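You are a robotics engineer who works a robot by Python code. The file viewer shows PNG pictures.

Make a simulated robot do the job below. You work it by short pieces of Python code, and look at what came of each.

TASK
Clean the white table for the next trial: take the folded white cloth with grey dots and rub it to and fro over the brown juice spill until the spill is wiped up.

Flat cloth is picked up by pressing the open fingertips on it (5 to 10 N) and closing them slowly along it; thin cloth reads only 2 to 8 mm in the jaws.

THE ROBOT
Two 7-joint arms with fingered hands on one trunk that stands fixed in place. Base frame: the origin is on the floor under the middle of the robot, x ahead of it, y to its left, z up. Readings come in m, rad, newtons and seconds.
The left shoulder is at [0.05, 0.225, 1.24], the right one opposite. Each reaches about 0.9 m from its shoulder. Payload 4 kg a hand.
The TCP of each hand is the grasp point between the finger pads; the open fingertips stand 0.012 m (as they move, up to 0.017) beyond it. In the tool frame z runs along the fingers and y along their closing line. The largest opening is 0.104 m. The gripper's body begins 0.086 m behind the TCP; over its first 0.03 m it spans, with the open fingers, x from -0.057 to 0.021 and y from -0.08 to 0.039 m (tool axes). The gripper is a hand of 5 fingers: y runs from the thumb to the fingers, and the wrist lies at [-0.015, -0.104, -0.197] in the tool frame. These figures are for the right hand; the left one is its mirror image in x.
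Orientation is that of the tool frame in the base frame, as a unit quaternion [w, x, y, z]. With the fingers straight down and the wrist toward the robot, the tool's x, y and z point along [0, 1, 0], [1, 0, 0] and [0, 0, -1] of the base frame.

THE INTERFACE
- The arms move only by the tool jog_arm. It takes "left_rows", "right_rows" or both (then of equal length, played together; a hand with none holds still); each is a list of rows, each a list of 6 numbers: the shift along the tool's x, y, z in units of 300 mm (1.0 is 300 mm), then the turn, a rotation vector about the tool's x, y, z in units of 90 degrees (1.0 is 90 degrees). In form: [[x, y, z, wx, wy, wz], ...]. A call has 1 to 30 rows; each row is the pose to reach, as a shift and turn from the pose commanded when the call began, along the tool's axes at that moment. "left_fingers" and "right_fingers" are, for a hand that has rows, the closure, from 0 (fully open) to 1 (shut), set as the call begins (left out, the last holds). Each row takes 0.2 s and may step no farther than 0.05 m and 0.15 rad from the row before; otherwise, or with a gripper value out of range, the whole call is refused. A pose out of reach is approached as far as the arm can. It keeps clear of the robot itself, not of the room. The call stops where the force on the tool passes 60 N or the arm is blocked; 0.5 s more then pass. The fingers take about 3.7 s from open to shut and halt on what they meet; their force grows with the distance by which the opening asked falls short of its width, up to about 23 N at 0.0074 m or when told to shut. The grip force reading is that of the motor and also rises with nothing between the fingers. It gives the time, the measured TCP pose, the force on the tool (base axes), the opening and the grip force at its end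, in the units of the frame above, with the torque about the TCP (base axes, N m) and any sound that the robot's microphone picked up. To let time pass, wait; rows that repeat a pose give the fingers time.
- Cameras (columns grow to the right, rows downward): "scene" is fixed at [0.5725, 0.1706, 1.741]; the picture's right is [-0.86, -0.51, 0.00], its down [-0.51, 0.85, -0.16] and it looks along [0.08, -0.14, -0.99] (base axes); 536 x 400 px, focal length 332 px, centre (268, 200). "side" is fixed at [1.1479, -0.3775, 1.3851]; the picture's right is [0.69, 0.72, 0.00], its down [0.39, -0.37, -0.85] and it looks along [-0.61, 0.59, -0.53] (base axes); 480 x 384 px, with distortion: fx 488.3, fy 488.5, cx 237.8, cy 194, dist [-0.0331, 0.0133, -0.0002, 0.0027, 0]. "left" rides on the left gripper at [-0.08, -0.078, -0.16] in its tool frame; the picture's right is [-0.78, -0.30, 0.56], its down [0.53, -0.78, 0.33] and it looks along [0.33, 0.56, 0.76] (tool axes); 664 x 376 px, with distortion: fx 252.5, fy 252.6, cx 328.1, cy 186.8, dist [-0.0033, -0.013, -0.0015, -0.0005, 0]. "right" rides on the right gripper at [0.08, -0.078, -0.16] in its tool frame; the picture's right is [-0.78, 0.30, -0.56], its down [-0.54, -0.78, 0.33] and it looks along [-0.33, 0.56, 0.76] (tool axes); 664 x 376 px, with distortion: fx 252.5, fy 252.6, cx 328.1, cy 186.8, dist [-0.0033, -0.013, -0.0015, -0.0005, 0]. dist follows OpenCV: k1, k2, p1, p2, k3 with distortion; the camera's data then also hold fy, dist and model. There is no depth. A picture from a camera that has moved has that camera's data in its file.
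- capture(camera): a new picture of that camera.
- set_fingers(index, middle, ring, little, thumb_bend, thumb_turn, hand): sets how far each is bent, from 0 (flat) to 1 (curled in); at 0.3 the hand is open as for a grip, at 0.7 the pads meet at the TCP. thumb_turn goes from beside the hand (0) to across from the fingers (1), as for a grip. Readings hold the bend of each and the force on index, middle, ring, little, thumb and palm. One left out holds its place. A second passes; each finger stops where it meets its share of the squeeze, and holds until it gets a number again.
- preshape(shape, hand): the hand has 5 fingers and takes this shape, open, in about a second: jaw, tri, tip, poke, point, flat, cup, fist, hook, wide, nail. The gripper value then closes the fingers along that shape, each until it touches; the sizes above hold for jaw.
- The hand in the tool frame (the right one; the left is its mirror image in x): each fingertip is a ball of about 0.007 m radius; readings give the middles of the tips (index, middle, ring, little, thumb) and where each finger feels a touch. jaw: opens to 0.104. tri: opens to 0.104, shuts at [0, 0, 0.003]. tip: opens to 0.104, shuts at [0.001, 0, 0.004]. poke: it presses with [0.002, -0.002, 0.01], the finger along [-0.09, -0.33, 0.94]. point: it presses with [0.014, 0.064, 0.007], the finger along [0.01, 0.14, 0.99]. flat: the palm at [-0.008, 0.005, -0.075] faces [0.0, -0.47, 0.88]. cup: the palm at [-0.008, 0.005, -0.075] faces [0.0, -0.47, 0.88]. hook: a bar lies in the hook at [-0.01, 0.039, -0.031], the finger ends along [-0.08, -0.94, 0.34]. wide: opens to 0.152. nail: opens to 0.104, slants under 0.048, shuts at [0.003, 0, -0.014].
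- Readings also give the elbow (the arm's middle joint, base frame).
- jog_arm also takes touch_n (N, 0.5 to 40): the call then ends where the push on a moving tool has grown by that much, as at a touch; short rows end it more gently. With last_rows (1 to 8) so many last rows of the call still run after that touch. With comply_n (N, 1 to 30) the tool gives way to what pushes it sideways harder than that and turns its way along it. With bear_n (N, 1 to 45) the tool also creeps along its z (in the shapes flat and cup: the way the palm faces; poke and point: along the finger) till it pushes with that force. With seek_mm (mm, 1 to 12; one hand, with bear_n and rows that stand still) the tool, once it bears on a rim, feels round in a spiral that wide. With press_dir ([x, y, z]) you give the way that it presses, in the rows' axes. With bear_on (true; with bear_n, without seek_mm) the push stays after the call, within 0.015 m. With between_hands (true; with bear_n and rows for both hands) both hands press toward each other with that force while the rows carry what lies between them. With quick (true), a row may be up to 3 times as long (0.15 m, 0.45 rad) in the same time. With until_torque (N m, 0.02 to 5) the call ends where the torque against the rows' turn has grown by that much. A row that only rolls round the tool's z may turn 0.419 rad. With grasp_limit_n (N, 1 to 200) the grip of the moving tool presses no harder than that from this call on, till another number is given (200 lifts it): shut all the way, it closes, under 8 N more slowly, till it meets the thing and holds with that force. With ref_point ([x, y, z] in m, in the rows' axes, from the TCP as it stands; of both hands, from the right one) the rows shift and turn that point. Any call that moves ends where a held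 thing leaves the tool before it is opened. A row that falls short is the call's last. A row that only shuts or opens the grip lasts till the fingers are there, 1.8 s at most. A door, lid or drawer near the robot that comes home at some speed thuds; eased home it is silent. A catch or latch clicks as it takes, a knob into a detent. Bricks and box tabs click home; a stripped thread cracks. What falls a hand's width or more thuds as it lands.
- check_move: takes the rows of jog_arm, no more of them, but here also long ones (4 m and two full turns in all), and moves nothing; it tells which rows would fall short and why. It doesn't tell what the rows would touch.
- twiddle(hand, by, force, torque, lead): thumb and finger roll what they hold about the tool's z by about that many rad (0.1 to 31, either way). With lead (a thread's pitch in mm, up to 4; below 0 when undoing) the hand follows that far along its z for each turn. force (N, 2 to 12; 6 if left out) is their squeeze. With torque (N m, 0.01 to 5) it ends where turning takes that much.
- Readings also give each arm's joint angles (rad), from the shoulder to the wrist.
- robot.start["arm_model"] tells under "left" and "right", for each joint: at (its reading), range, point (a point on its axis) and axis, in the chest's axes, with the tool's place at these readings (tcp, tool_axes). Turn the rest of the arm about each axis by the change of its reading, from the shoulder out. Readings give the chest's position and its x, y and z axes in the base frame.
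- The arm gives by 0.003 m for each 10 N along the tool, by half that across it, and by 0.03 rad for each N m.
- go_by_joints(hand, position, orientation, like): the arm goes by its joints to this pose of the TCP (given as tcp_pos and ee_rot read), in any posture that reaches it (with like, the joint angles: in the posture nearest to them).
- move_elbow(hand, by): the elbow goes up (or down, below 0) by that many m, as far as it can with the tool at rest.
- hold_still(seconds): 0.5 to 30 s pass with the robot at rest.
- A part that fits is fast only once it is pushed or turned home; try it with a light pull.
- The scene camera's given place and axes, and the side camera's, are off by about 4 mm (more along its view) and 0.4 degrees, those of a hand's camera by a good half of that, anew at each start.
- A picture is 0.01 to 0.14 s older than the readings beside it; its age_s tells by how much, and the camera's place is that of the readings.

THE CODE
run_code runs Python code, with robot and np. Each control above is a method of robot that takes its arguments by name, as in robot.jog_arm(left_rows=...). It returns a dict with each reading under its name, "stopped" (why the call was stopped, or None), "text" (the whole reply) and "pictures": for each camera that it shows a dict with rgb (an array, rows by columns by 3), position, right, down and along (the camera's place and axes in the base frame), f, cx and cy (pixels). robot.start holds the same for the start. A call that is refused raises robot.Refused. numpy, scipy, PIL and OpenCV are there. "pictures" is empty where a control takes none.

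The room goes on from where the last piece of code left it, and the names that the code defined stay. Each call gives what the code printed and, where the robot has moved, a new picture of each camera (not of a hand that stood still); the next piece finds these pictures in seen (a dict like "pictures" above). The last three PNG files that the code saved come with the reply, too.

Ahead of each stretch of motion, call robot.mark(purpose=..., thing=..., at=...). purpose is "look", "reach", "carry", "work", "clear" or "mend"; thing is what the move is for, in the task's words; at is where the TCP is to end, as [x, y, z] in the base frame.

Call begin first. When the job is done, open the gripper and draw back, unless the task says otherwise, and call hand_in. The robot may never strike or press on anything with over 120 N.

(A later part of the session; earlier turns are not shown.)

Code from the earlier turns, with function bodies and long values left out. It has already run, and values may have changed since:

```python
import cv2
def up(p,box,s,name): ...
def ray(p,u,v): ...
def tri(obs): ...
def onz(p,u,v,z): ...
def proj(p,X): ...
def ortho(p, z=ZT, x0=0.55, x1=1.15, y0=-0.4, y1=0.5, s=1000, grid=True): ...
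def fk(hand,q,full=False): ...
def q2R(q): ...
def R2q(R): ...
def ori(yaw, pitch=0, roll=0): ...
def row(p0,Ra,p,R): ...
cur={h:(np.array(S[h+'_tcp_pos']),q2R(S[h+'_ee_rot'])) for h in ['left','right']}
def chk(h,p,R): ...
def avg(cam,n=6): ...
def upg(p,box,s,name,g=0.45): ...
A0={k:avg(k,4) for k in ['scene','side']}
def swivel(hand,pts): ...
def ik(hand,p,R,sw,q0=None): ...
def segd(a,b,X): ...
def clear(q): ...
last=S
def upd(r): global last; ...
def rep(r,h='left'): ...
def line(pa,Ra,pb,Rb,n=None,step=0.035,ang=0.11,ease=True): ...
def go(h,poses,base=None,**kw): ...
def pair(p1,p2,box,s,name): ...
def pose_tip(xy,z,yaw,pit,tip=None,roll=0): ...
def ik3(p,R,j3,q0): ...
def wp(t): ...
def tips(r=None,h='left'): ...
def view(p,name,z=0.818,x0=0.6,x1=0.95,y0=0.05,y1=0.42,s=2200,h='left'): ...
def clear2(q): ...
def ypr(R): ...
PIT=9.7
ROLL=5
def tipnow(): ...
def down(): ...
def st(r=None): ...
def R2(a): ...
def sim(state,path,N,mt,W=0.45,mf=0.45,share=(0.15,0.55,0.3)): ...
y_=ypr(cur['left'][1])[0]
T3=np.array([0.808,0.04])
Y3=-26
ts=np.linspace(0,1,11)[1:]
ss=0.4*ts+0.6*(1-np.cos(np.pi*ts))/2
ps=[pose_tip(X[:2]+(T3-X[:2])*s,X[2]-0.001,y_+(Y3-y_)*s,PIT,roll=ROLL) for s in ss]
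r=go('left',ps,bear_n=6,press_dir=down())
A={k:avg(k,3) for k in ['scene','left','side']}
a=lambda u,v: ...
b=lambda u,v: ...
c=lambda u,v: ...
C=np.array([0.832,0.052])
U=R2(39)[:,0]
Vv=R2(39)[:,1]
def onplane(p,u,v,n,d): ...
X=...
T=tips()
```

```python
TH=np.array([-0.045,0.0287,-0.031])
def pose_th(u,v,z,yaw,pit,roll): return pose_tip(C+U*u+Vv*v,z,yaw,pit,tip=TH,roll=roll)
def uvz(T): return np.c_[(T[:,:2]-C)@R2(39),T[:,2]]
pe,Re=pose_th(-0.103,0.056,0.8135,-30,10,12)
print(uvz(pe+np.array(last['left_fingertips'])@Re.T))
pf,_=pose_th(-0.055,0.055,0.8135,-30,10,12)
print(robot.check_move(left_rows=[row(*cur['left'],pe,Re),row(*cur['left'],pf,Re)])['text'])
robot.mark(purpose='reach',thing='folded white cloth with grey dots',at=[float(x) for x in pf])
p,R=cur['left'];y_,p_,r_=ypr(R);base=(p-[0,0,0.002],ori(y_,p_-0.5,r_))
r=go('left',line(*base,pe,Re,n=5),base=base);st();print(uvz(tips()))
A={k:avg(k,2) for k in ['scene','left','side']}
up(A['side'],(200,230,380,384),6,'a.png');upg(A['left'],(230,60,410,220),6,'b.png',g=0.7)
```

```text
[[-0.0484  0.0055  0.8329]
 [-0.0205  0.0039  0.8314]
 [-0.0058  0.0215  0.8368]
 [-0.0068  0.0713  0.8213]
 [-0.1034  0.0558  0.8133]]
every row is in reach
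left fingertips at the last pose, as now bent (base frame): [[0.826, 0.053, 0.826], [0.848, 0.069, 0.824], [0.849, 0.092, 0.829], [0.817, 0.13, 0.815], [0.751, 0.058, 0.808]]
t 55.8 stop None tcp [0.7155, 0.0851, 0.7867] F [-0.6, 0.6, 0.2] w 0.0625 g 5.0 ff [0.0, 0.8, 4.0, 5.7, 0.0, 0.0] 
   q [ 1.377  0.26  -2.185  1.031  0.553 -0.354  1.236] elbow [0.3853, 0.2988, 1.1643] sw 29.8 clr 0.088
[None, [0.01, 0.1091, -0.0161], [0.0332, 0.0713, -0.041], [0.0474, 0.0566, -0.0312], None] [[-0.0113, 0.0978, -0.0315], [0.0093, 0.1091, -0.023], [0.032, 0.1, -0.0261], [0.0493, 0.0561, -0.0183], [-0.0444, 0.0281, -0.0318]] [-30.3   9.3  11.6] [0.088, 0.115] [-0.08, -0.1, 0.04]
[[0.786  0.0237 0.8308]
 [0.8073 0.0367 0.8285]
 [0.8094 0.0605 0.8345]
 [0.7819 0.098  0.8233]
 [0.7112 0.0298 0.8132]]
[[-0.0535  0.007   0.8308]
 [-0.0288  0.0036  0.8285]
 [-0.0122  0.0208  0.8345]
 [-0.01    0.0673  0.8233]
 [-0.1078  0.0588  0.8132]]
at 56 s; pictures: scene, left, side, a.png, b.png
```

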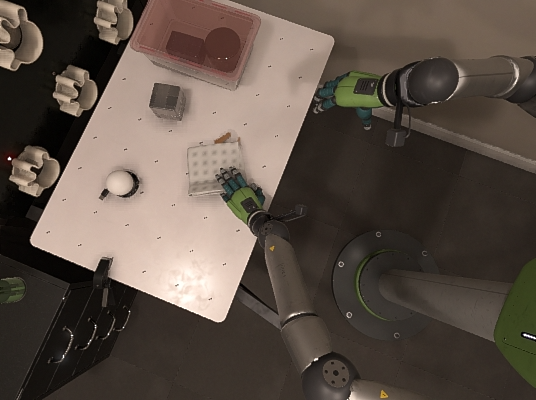

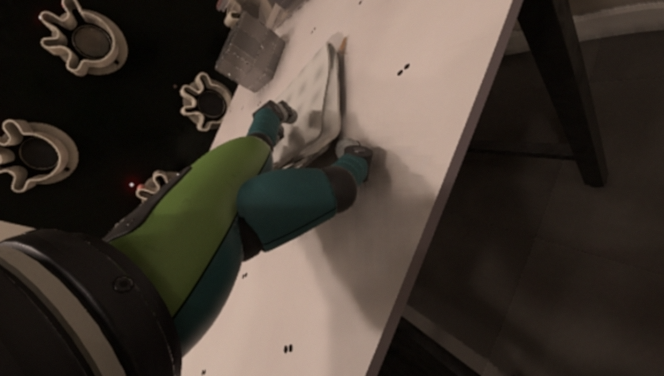

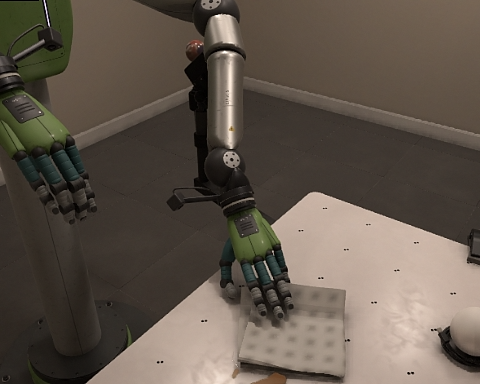

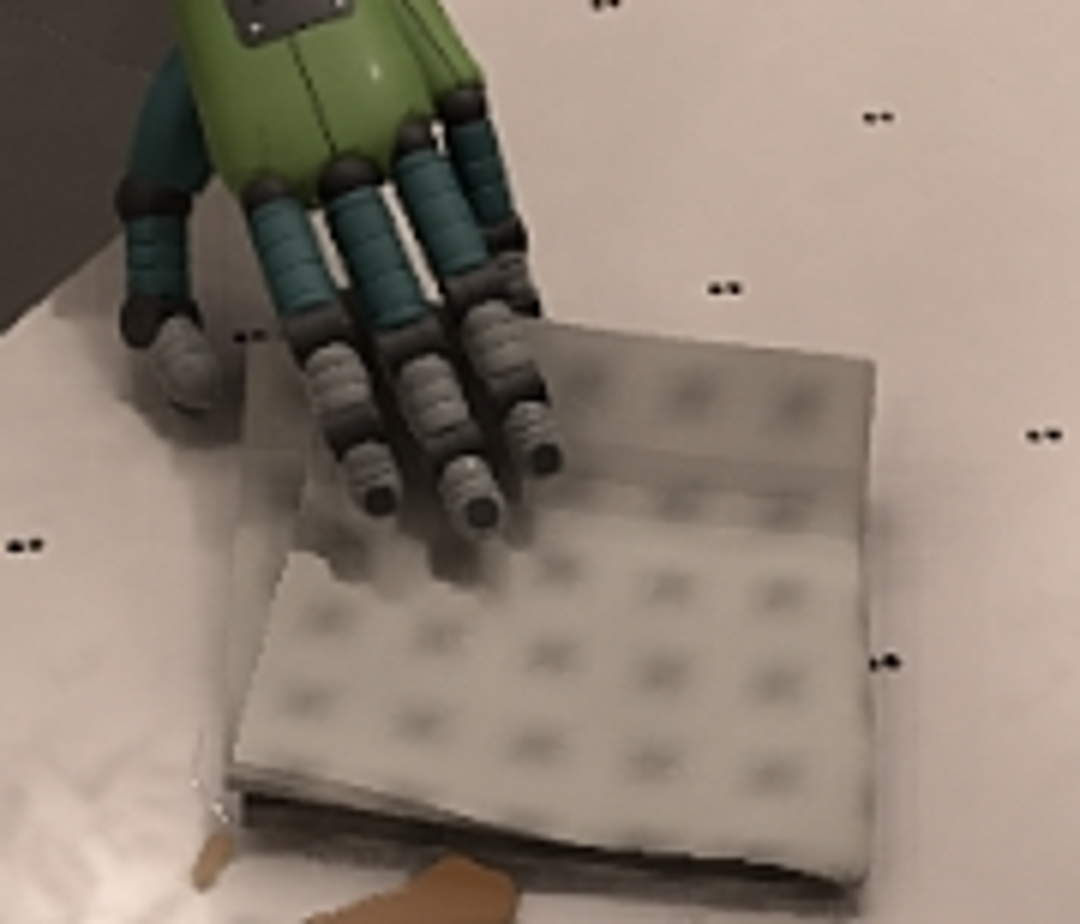

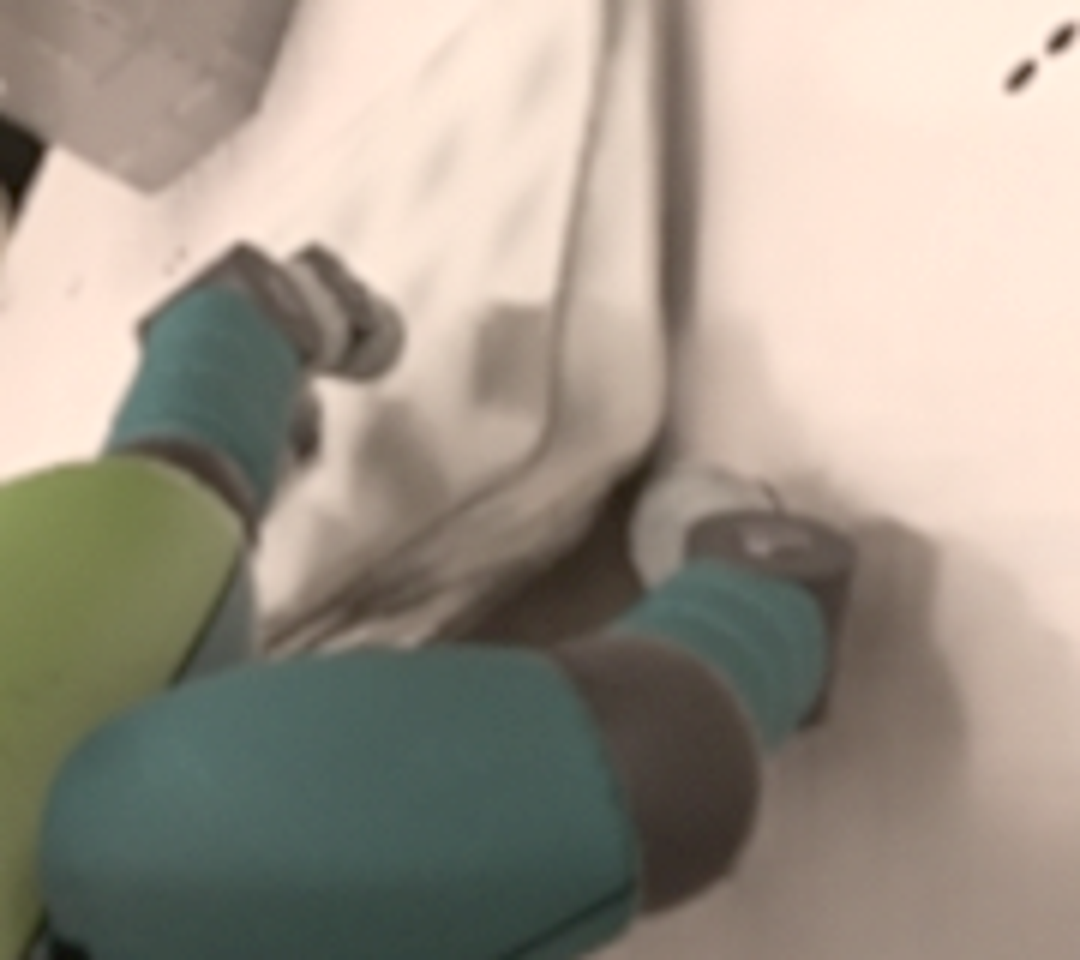

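```python
p,R=cur['left'];PW=p+[-0.003,-0.07,0];RW=R.copy()
robot.mark(purpose='carry',thing='folded white cloth with grey dots',at=[float(x) for x in PW])
offs=[(0,0,0.004),(0,0,0.012),(0.001,-0.003,0.024),(0.003,-0.009,0.037),(0.005,-0.018,0.049),(0.007,-0.028,0.057),(0.008,-0.035,0.06)]
r=go('left',[(p+o,R) for o in offs]);st()
A={k:avg(k,2) for k in ['scene','left','side']}
up(A['side'],(190,200,380,384),5,'a.png');upg(A['left'],(220,30,440,250),4,'b.png',g=0.7);up(A['scene'],(170,105,280,235),7,'c.png')
```

```text
t 58.4 stop None tcp [0.7248, 0.0484, 0.8459] F [1.0, 0.0, 0.4] w 0.0621 g 0.1 ff [0.0, 0.1, 0.0, 0.0, 0.0, 0.0] 
   q [ 1.484  0.227 -2.157  1.093  0.768 -0.438  1.072] elbow [0.3917, 0.2902, 1.2026] sw 28.6 clr 0.119
None [[-0.0113, 0.0978, -0.0315], [0.0111, 0.1032, -0.0157], [0.0333, 0.0972, -0.0238], [0.0467, 0.0565, -0.0184], [-0.0446, 0.0287, -0.032]] [-30.4   9.1  11.7] [0.119, 0.143] [0.01, -0.01, 0.0]
[[ 0.7954 -0.0132  0.8895]
 [ 0.8142  0.0049  0.8796]
 [ 0.8176  0.0262  0.8909]
 [ 0.7905  0.0586  0.8819]
 [ 0.7208 -0.0074  0.8725]]
at 58 s; pictures: scene, left, side, a.png, b.png, c.png
```

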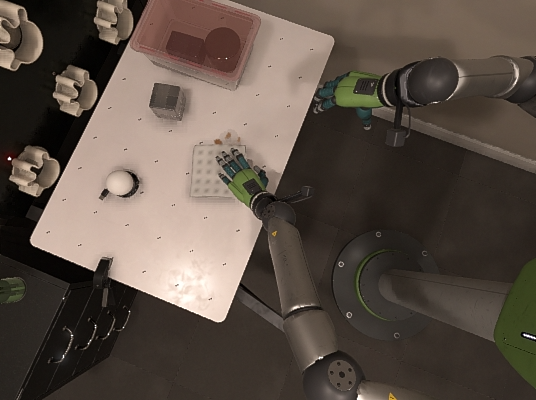

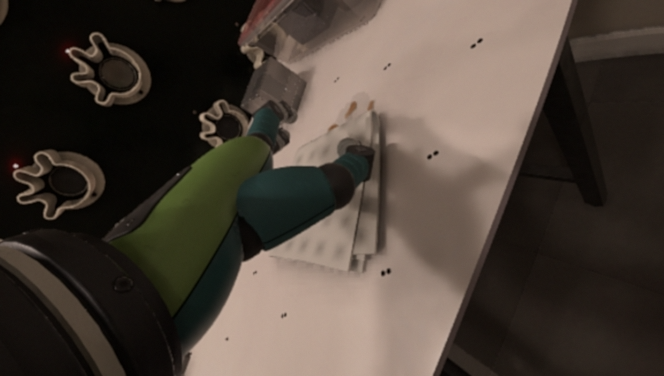

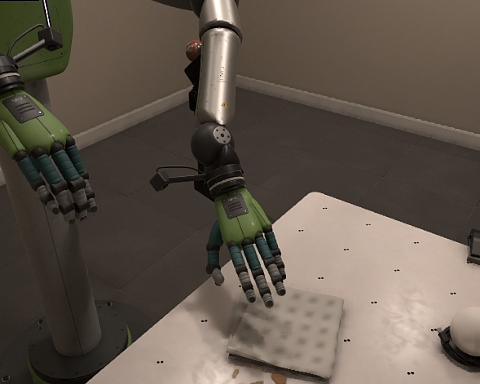

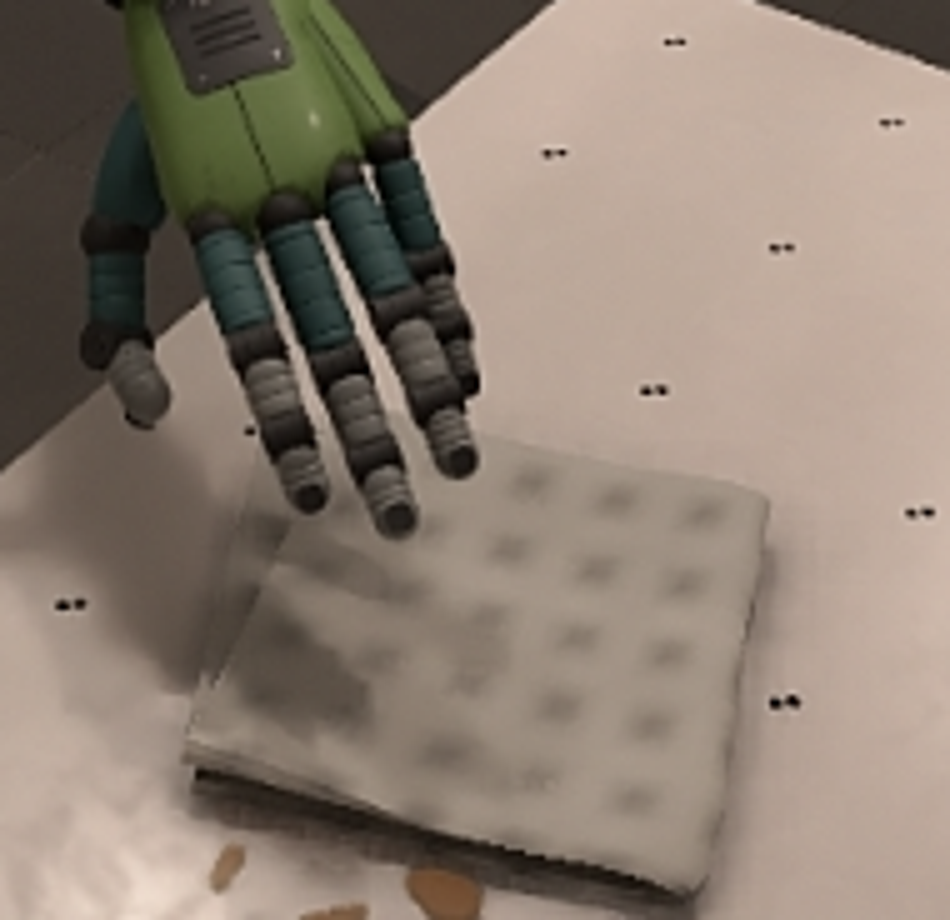

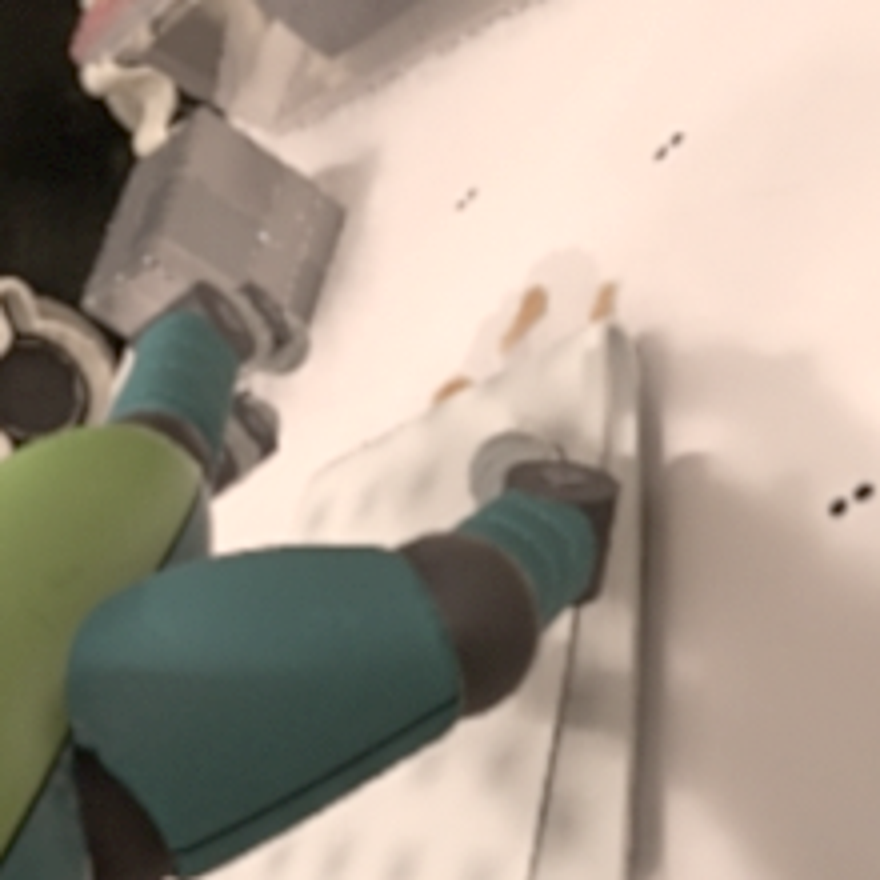

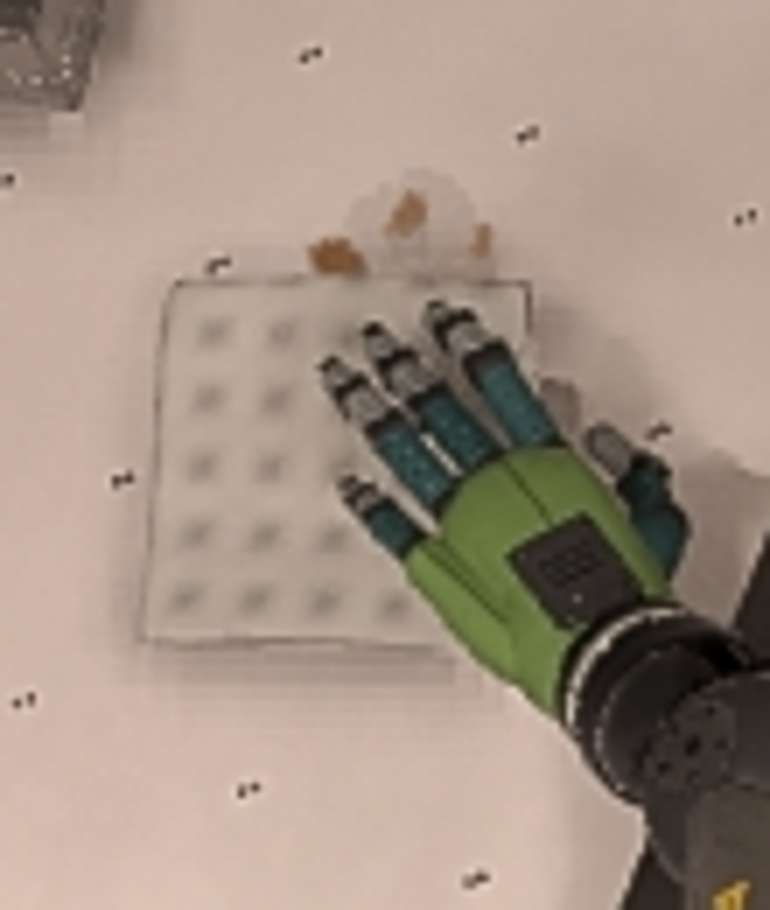

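```python
# cloth pose by matching its dots to the start picture
def hp_ortho(p,x0,x1,y0,y1,s=1000):
    g=np.log(np.array(ortho(p,z=0.82,x0=x0,x1=x1,y0=y0,y1=y1,s=s,grid=False)).mean(2)+5).astype(np.float32)
    return np.clip(cv2.GaussianBlur(g,(0,0),1.5)-cv2.GaussianBlur(g,(0,0),7),-0.06,0.03)
TPL=hp_ortho(A0['scene'],0.742-0.12,0.742+0.12,0.272-0.12,0.272+0.12)
yy,xx=np.mgrid[:240,:240];dx=(119.5-yy)/1000;dy=(119.5-xx)/1000
MSK=((np.abs(dx*np.cos(.183)+dy*np.sin(.183))<0.078)&(np.abs(-dx*np.sin(.183)+dy*np.cos(.183))<0.08)).astype(np.float32)
def cloth(p):
    I=hp_ortho(p,0.55,1.05,-0.3,0.45);best=(-1,)
    for da in np.arange(-45,70,1.0):
        M=cv2.getRotationMatrix2D((119.5,119.5),da,1);T=cv2.warpAffine(TPL*MSK,M,(240,240))
        m=cv2.matchTemplate(I,T,cv2.TM_CCORR)/(T**2).sum();j,i=np.unravel_index(m.argmax(),m.shape)
        if m.max()>best[0]:best=(float(m.max()),1.05-(j+120)/1000+0.004,0.45-(i+120)/1000,10.5+da)
    return np.array(best[1:]),round(best[0],2)
print(cloth(A0['scene']),cloth(A['scene']))
view(A['scene'],'c.png',z=0.81,x0=0.64,x1=1.05,y0=-0.22,y1=0.2)
```

```text
(array([ 0.746,  0.272, 10.5  ]), 1.0) (array([ 0.822,  0.043, 28.5  ]), 0.51)
at 58 s; pictures: c.png
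```

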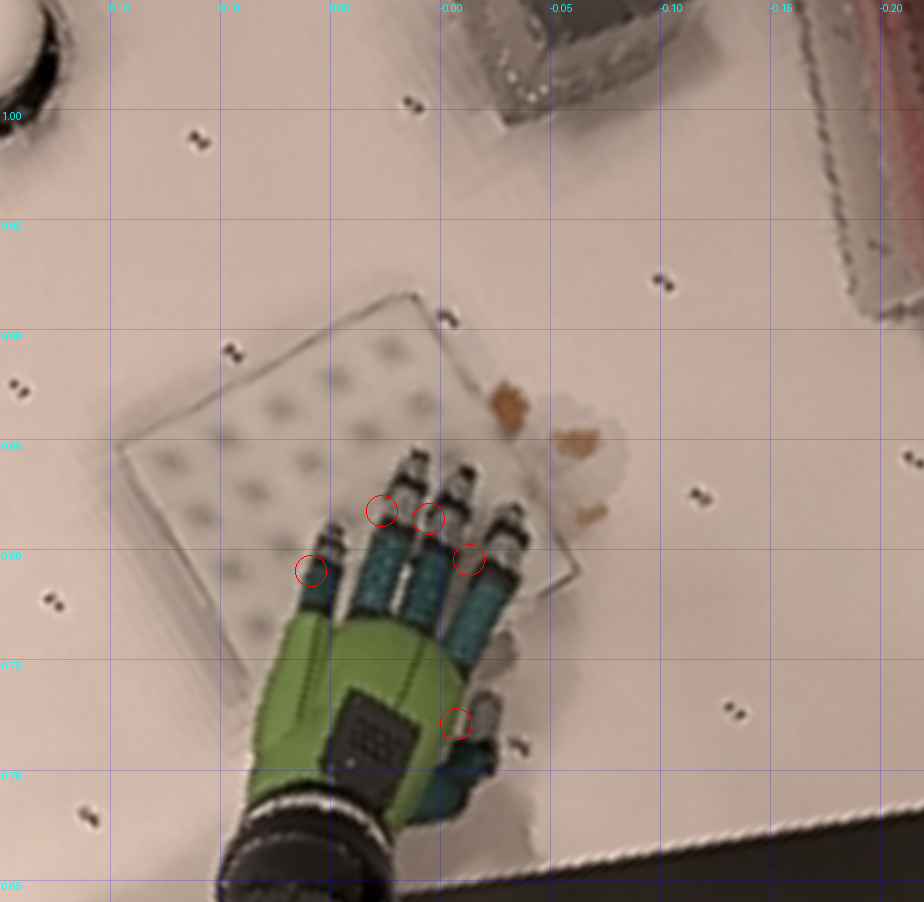

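```python
cp,_=cloth(A['scene']);C=cp[:2];TH_=cp[2];U=R2(TH_)[:,0];Vv=R2(TH_)[:,1]
def uvz(T): return np.c_[(T[:,:2]-C)@R2(TH_),T[:,2]]
LT=np.array([0.0467,0.0565,-0.0184]);Y3=-24;PIT=9.7;ROLL=5
pb,Rb=pose_tip(C+U*-0.013+Vv*0.097,0.812,Y3,PIT,tip=LT,roll=ROLL)
print(uvz(pb+np.array(last['left_fingertips'])@Rb.T))
robot.mark(purpose='mend',thing='folded white cloth with grey dots',at=[float(x) for x in pb])
p,R=cur['left'];pa=pb+[0,0,0.018]
ps=line(p,R,pa,Rb,n=6);ps=[(np.r_[a_[:2],p[2]+(pa[2]-p[2])*t],b_) for (a_,b_),t in zip(ps,[0.03,0.12,0.3,0.55,0.8,1])]
r=go('left',ps)
p,R=cur['left']
r=go('left',line(p,R,pb,Rb,n=4,ease=False),touch_n=4);st();print(uvz(tips()))
```

```text
[[-0.0358  0.0299  0.8268]
 [-0.0123  0.0383  0.8142]
 [ 0.      0.0573  0.823 ]
 [-0.013   0.097   0.812 ]
 [-0.1034  0.0634  0.8128]]
t 60.1 stop None tcp [0.6979, 0.1026, 0.7965] F [0.3, 0.3, 0.7] w 0.0617 g 0.1 ff [0.1, 0.0, 0.1, 0.1, 0.1, 0.0] 
   q [ 1.342  0.394 -2.035  1.164  0.559 -0.415  1.218] elbow [0.3672, 0.3416, 1.1551] sw 21.2 clr 0.076
t 61.5 stop stopped in row 4 (left hand): the force on the tool changed by as much as was asked; the commanded pose now lies on the row's line, as far along as the tool got tcp [0.7008, 0.1033, 0.7897] F [-0.1, -0.2, 1.9] w 0.0616 g 1.2 ff [0.0, 2.0, 0.0, 0.0, 0.0, 0.1] 
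   q [ 1.318  0.387 -2.021  1.138  0.527 -0.407  1.23 ] elbow [0.367, 0.3387, 1.1494] sw 20.5 clr 0.069
[None, [0.0105, 0.1034, -0.012], None, None, None] [[-0.0113, 0.0978, -0.0315], [0.0108, 0.1054, -0.0176], [0.0333, 0.0972, -0.0238], [0.0467, 0.0565, -0.0184], [-0.0434, 0.0288, -0.0319]] [-24.   10.1   5.1] [0.069, 0.09] [-0.09, -0.21, -0.02]
[[0.7782 0.0535 0.8368]
 [0.7964 0.0708 0.8265]
 [0.7966 0.0947 0.833 ]
 [0.7663 0.1233 0.8218]
 [0.7035 0.0517 0.8223]]
[[-0.0335  0.0301  0.8368]
 [-0.0093  0.0367  0.8265]
 [ 0.0023  0.0576  0.833 ]
 [-0.0107  0.0972  0.8218]
 [-0.1     0.0642  0.8223]]
at 61 s; pictures: scene, left, side
```

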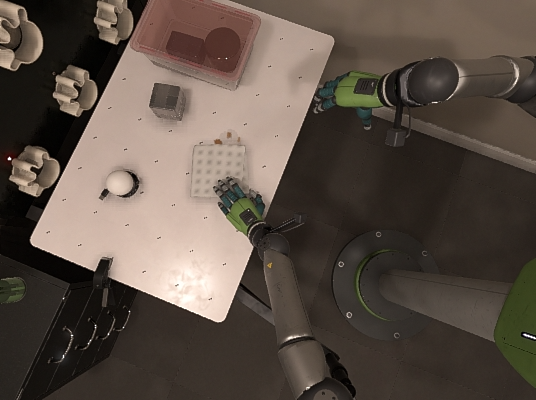

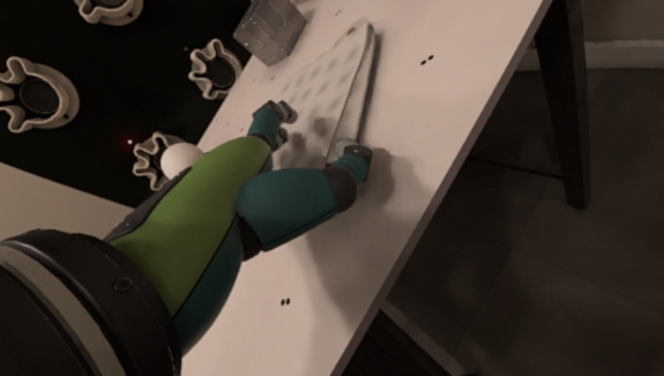

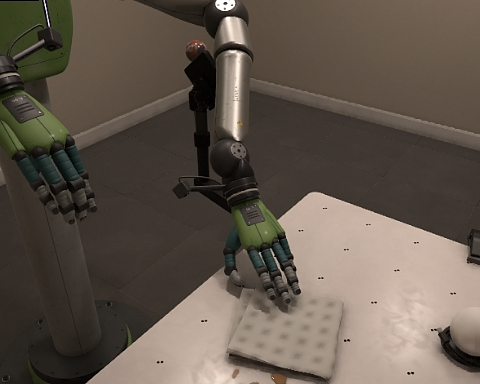

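```python
def stroke(a,b,n):
    ts=np.linspace(0,1,n+1)[1:];ss=0.35*ts+0.65*(1-np.cos(np.pi*ts))/2
    return [np.array(a)+(np.array(b)-np.array(a))*s for s in ss]
X=tipnow();TR=np.array([0.812,-0.055])
robot.mark(purpose='work',thing='brown juice spill',at=[float(x) for x in pose_tip(TR,0.825,Y3,PIT,roll=ROLL)[0]])
ps=[pose_tip(X[:2]+[-0.001,0],X[2]-d,Y3,PIT,roll=ROLL) for d in (0.004,0.007,0.008)]
ps+=[pose_tip(xy,X[2]-0.008,Y3,PIT,roll=ROLL) for xy in stroke(X[:2],TR,10)]
r=go('left',ps,bear_n=7,press_dir=down());st()
def look():
    global A,C,TH_,U,Vv
    A={k:avg(k,2) for k in ['scene','left']}
    cp,sc=cloth(A['scene']);C=cp[:2];TH_=cp[2];U=R2(TH_)[:,0];Vv=R2(TH_)[:,1];print('cloth',cp,sc);print(uvz(tips()))
    view(A['scene'],'c.png',z=0.815,x0=0.64,x1=1.05,y0=-0.22,y1=0.2);upg(A['left'],(220,10,440,230),4,'b.png',g=0.8)
look()
```

```text
t 64.6 stop None tcp [0.7161, -0.0201, 0.7814] F [0.4, 2.5, 6.7] w 0.0626 g 4.5 ff [0.1, 6.0, 0.8, 0.4, 0.1, 0.0] 
   q [ 1.248  0.07  -1.97   0.845  0.628 -0.464  1.162] elbow [0.3809, 0.2292, 1.1218] sw 14.9 clr 0.093
[None, [0.0143, 0.1065, -0.0172], [0.0351, 0.095, -0.0205], [0.0426, 0.0508, -0.0326], None] [[-0.0113, 0.0978, -0.0315], [0.0139, 0.1074, -0.0218], [0.033, 0.0991, -0.0246], [0.0452, 0.0526, -0.016], [-0.0448, 0.0282, -0.0311]] [-23.5  10.9   5.1] [0.093, 0.124] [-0.26, -0.63, 0.23]
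[[ 0.7933 -0.0689  0.8297]
 [ 0.8136 -0.0494  0.8242]
 [ 0.8128 -0.0286  0.8271]
 [ 0.7774  0.0008  0.8109]
 [ 0.718  -0.0726  0.8132]]
cloth [ 0.839 -0.038 41.5  ] 0.58
[[-0.0547  0.0071  0.8297]
 [-0.0266  0.0083  0.8242]
 [-0.0134  0.0244  0.8271]
 [-0.0204  0.0699  0.8109]
 [-0.1136  0.0543  0.8132]]
at 65 s; pictures: scene, left, side, c.png, b.png
```

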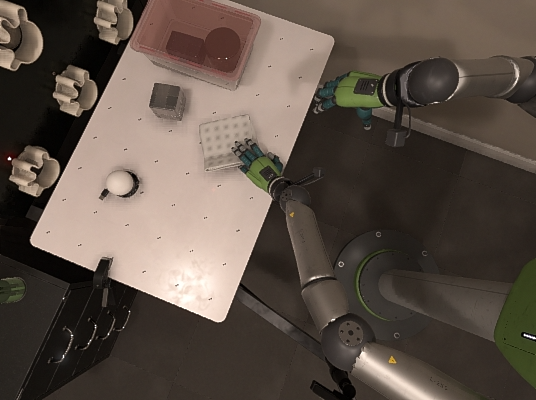

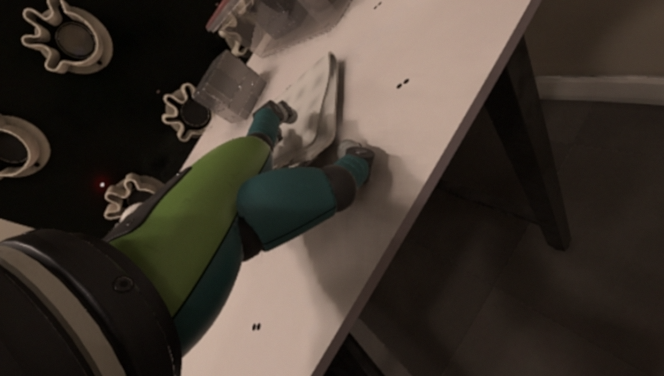

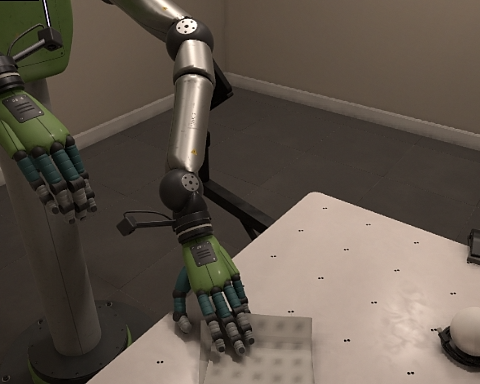

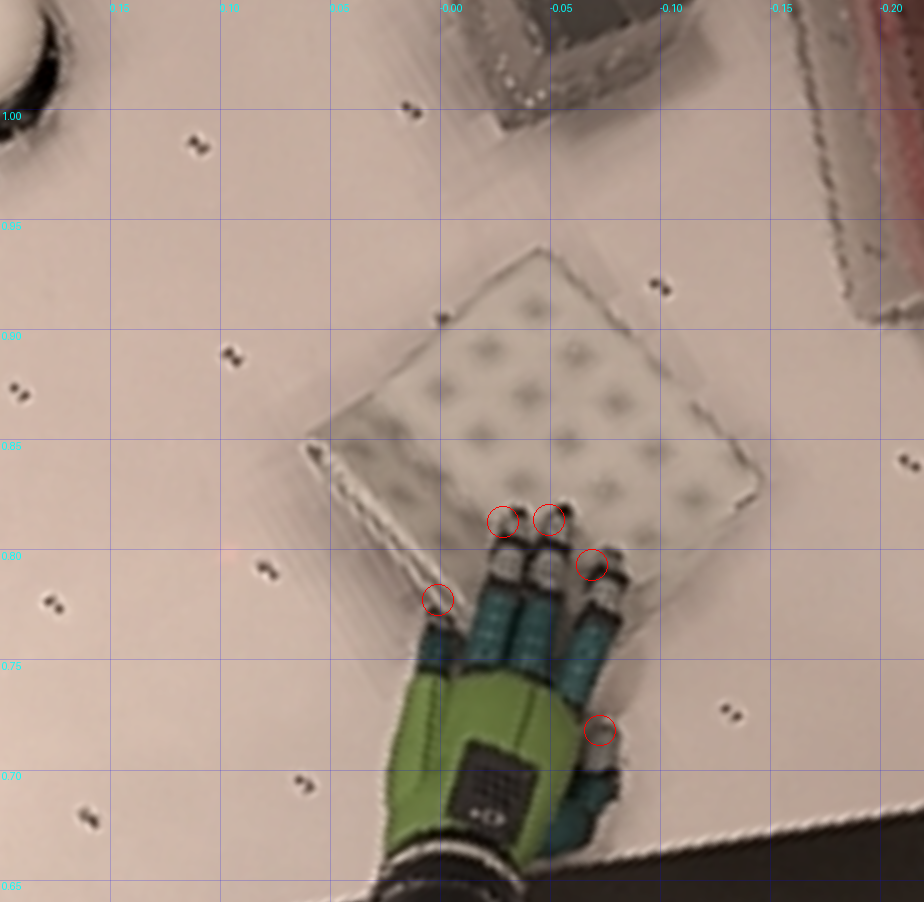

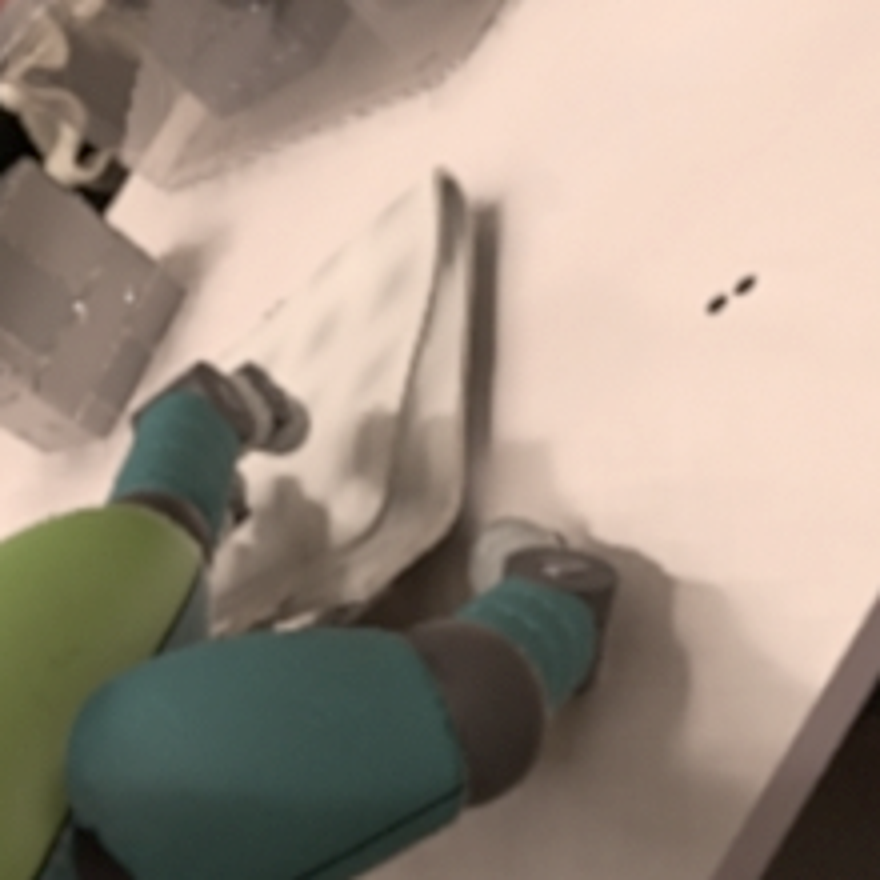

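```python
r=upd(robot.move_elbow(hand='left',by=0.035));rep(r)
LT=np.array([0.0455,0.0535,-0.0168])
def pose_l(u,v,z,yaw,pit,roll): return pose_tip(C+U*u+Vv*v,z,yaw,pit,tip=LT,roll=roll)
p,R=cur['left'];y_,p_,r_=ypr(R);l0=uvz((p+R@LT)[None])[0];print(l0)
base=(p+[0,-0.002,-0.0025],ori(y_-0.4,p_-0.8,r_))
ps=[pose_l(l0[0]+du,l0[1]+dv,0.8122,-24,pt_,rl) for du,dv,pt_,rl in [(0,0,13,4.5),(0,0,15.5,4),(0.003,0,17,3.5),(0.01,0.001,17,3.5),(0.018,0.002,17,3.5),(0.026,0.002,17,3.5),(0.034,0.002,17,3.5),(0.042,0.001,17,3.5),(0.048,0,17,3.5)]]
print(uvz(ps[-1][0]+np.array(last['left_fingertips'])@ps[-1][1].T))
robot.mark(purpose='reach',thing='folded white cloth with grey dots',at=[float(x) for x in ps[-1][0]])
r=go('left',ps,base=base);st();look()
```

```text
t 65.7 stop None tcp [0.7165, -0.0219, 0.7823] F [0.0, 1.7, 6.6] w 0.0619 g 4.3 ff [0.0, 6.9, 1.0, 1.7, 0.0, 0.0] 
   q [ 1.353  0.003 -2.258  0.84   0.686 -0.384  1.407] elbow [0.3884, 0.2116, 1.1501] sw 32.7 clr 0.121
[-0.0208  0.0677  0.8128]
[[-0.009   0.0083  0.8359]
 [ 0.0181  0.0074  0.831 ]
 [ 0.0327  0.0253  0.8328]
 [ 0.0269  0.0664  0.8134]
 [-0.0662  0.0531  0.8142]]
t 68.0 stop None tcp [0.7516, 0.0129, 0.777] F [-1.2, -0.4, 2.4] w 0.0619 g 3.9 ff [0.0, 2.5, 2.3, 2.8, 0.0, 0.0] 
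   q [ 1.243  0.066 -2.093  0.695  0.44  -0.243  1.435] elbow [0.3816, 0.2301, 1.1178] sw 23.8 clr 0.091
[None, [0.0092, 0.1037, -0.0131], [0.033, 0.0734, -0.0395], [0.0448, 0.0562, -0.0311], None] [[-0.0113, 0.0978, -0.0315], [0.0091, 0.1048, -0.0177], [0.0326, 0.0989, -0.0247], [0.0471, 0.0571, -0.019], [-0.0448, 0.0288, -0.032]] [-24.   16.9   3.5] [0.091, 0.122] [-0.07, -0.26, -0.04]
[[ 0.8235 -0.0336  0.8349]
 [ 0.8416 -0.0185  0.8249]
 [ 0.8436  0.0059  0.8312]
 [ 0.8144  0.0351  0.8145]
 [ 0.75   -0.0375  0.8134]]
cloth [ 0.86  -0.022 27.5  ] 0.58
[[-0.0377  0.0065  0.8349]
 [-0.0147  0.0116  0.8249]
 [-0.0017  0.0323  0.8312]
 [-0.0141  0.0717  0.8145]
 [-0.1047  0.0371  0.8134]]
at 68 s; pictures: scene, left, side, c.png, b.png
```

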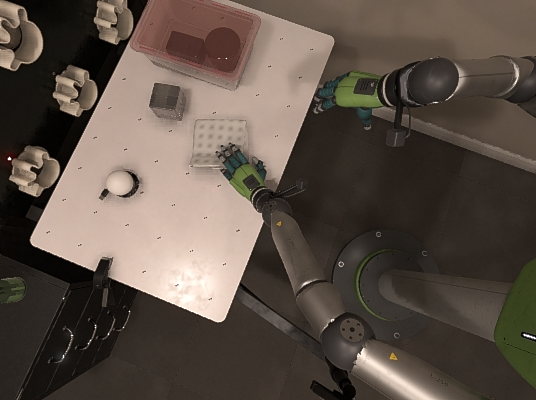

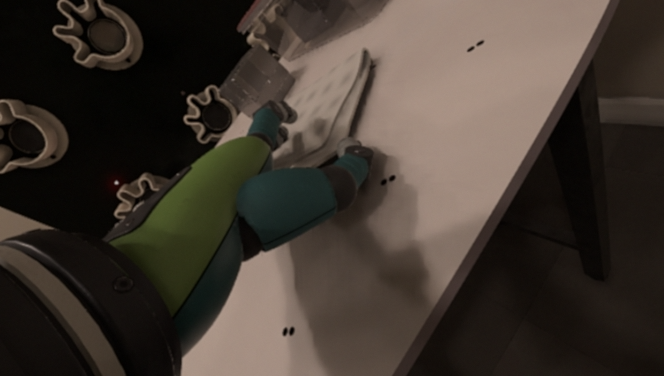

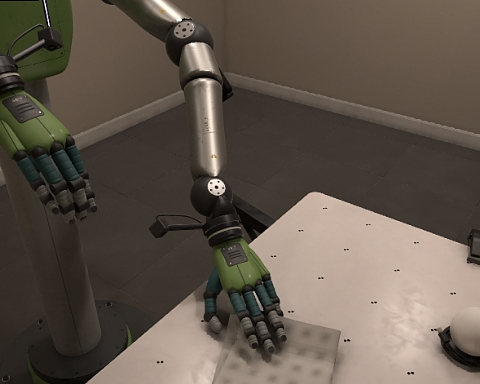

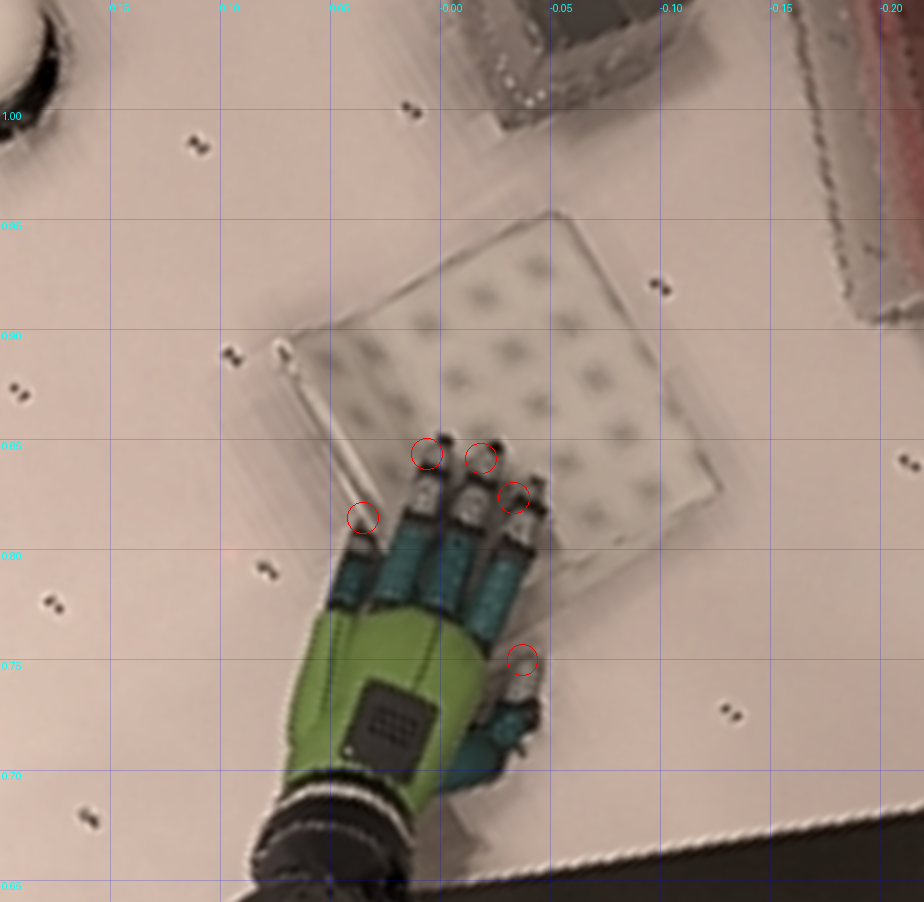

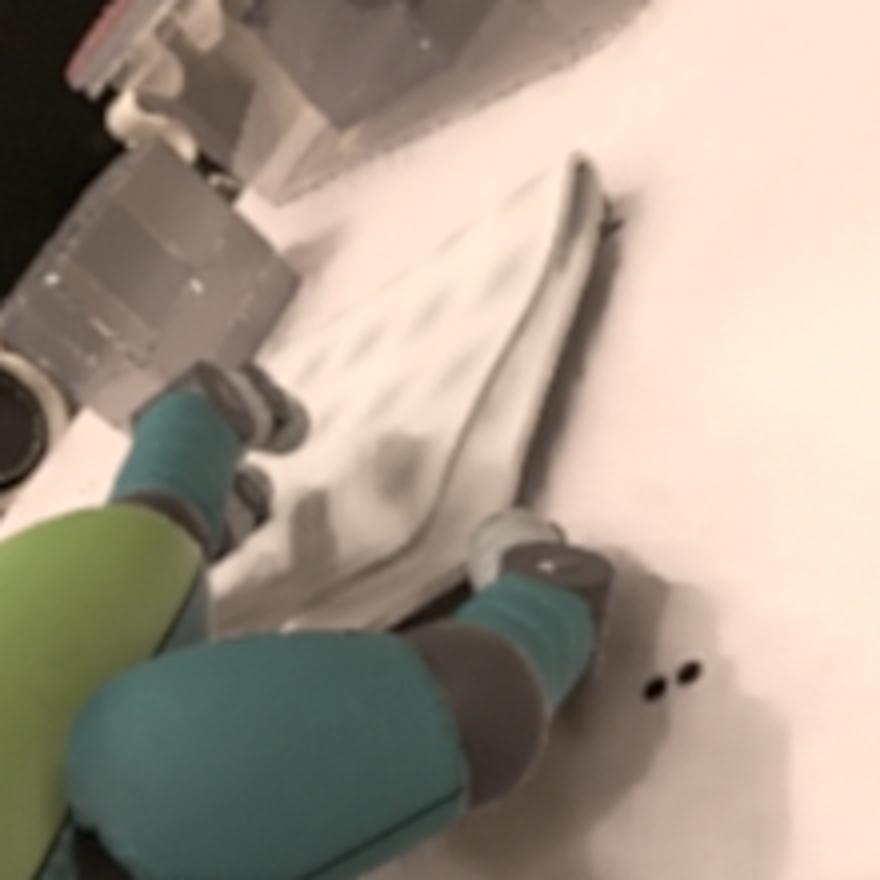

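```python
r=upd(robot.set_fingers(little=0.17,hand='left'));rep(r);st();print(r['left_bend']);look()
```

```text
t 69.5 stop None tcp [0.7517, 0.0131, 0.7767] F [-0.5, 0.8, 2.5] w 0.0625 g 12.2 ff [0.0, 1.3, 11.6, 11.5, 0.0, 0.0] 
   q [ 1.244  0.066 -2.094  0.695  0.449 -0.244  1.436] elbow [0.3816, 0.2301, 1.1178] sw 23.8 clr 0.091
[None, [0.009, 0.1068, -0.0162], [0.031, 0.0719, -0.0479], [0.0496, 0.0676, -0.032], None] [[-0.0113, 0.0978, -0.0315], [0.0083, 0.1081, -0.0208], [0.028, 0.103, -0.0299], [0.0524, 0.0652, -0.0251], [-0.0446, 0.0282, -0.0309]] [-23.7  16.7   3.3] [0.091, 0.123] [-0.16, -0.2, 0.1]
[[ 0.8241 -0.033   0.8343]
 [ 0.8438 -0.0196  0.8281]
 [ 0.8443  0.001   0.8364]
 [ 0.822   0.0378  0.8223]
 [ 0.7503 -0.0369  0.8119]]
[0.0, 0.0, 0.0, 0.18, 0.95, 0.32]
cloth [ 0.86  -0.027 23.5  ] 0.56
[[-0.0353  0.0088  0.8343]
 [-0.012   0.0132  0.8281]
 [-0.0032  0.032   0.8364]
 [-0.009   0.0746  0.8223]
 [-0.1045  0.0347  0.8119]]
at 70 s; pictures: scene, side, c.png, b.png
```

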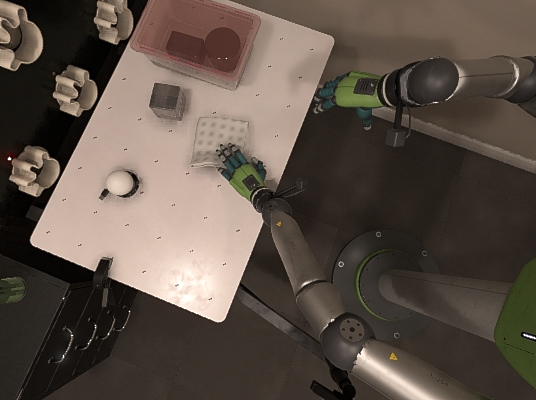

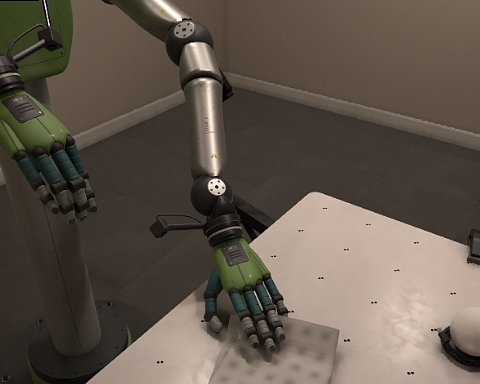

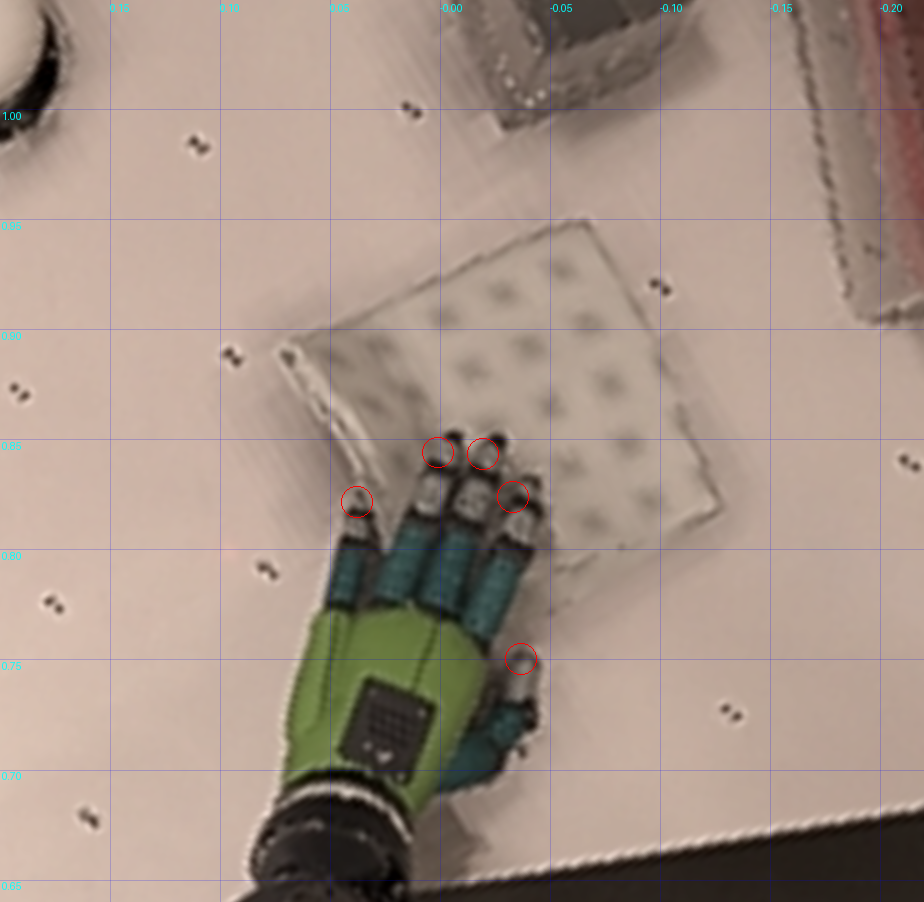

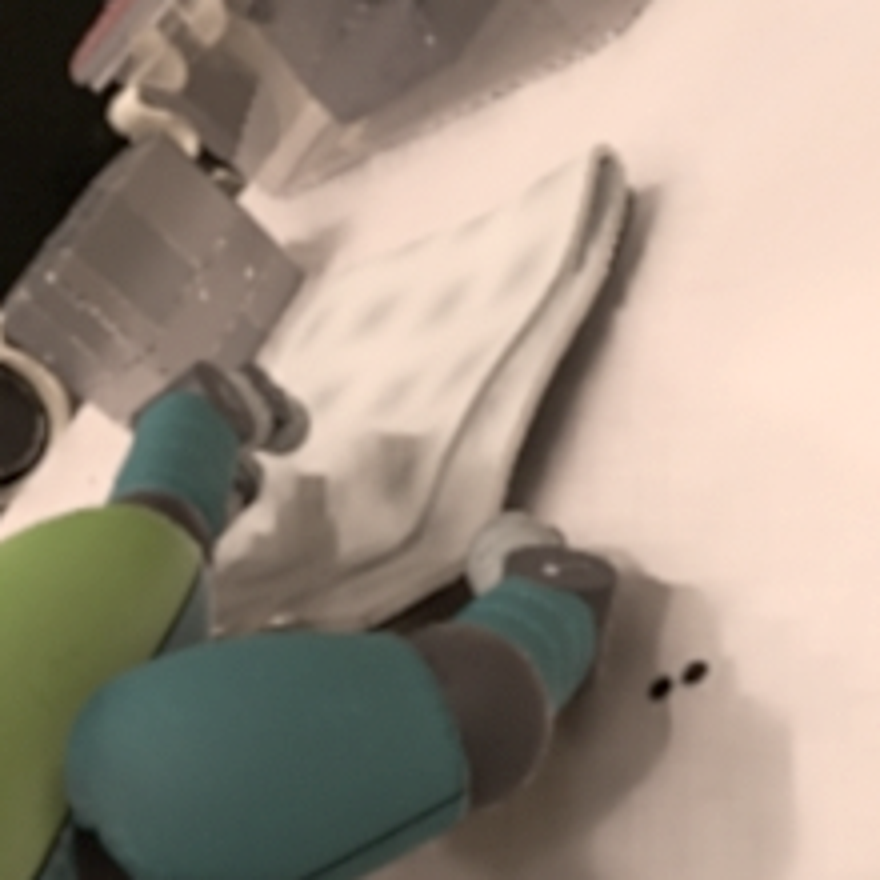

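```python
TL=np.array([0.816,0.030]);TR=np.array([0.810,-0.062]);PIT=12;ROLL=3.3
robot.mark(purpose='work',thing='brown juice spill',at=[float(x) for x in pose_tip(TR,0.825,Y3,PIT,roll=ROLL)[0]])
X=tipnow();y_,p_,r_=ypr(cur['left'][1])
ps=[pose_tip(xy,X[2]-0.002*t,Y3,p_+(PIT-p_)*t,roll=ROLL) for xy,t in zip(stroke(X[:2],TL,6),[0.3,0.6,0.85,1,1,1])]
ps+=[pose_tip(xy,X[2]-0.002,Y3,PIT,roll=ROLL) for xy in stroke(TL,TR,7)]
r=go('left',ps,bear_n=5,press_dir=down());st();look()
```

```text
t 72.7 stop None tcp [0.7158, -0.0296, 0.7823] F [1.5, 1.9, 5.6] w 0.0616 g 10.5 ff [0.0, 3.4, 9.2, 8.6, 0.0, 0.1] 
   q [ 1.297  0.04  -2.119  0.843  0.6   -0.389  1.353] elbow [0.3844, 0.221, 1.1341] sw 23.9 clr 0.105
[None, [0.0055, 0.1056, -0.0149], [0.0318, 0.0723, -0.048], [0.0474, 0.0644, -0.0348], None] [[-0.0113, 0.0978, -0.0315], [0.0071, 0.107, -0.0204], [0.0303, 0.1015, -0.0301], [0.05, 0.0643, -0.0251], [-0.0444, 0.0287, -0.0325]] [-24.1  12.3   3.4] [0.105, 0.136] [-0.28, -0.39, 0.18]
[[ 0.7917 -0.0779  0.8332]
 [ 0.8096 -0.0651  0.8254]
 [ 0.8117 -0.0413  0.8351]
 [ 0.7875 -0.0086  0.8234]
 [ 0.7167 -0.0807  0.8176]]
cloth [ 0.823 -0.072 19.5  ] 0.61
[[-0.0315  0.0049  0.8332]
 [-0.0104  0.011   0.8254]
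 [-0.0004  0.0327  0.8351]
 [-0.0123  0.0716  0.8234]
 [-0.1031  0.0273  0.8176]]
at 73 s; pictures: scene, left, side, c.png, b.png
```

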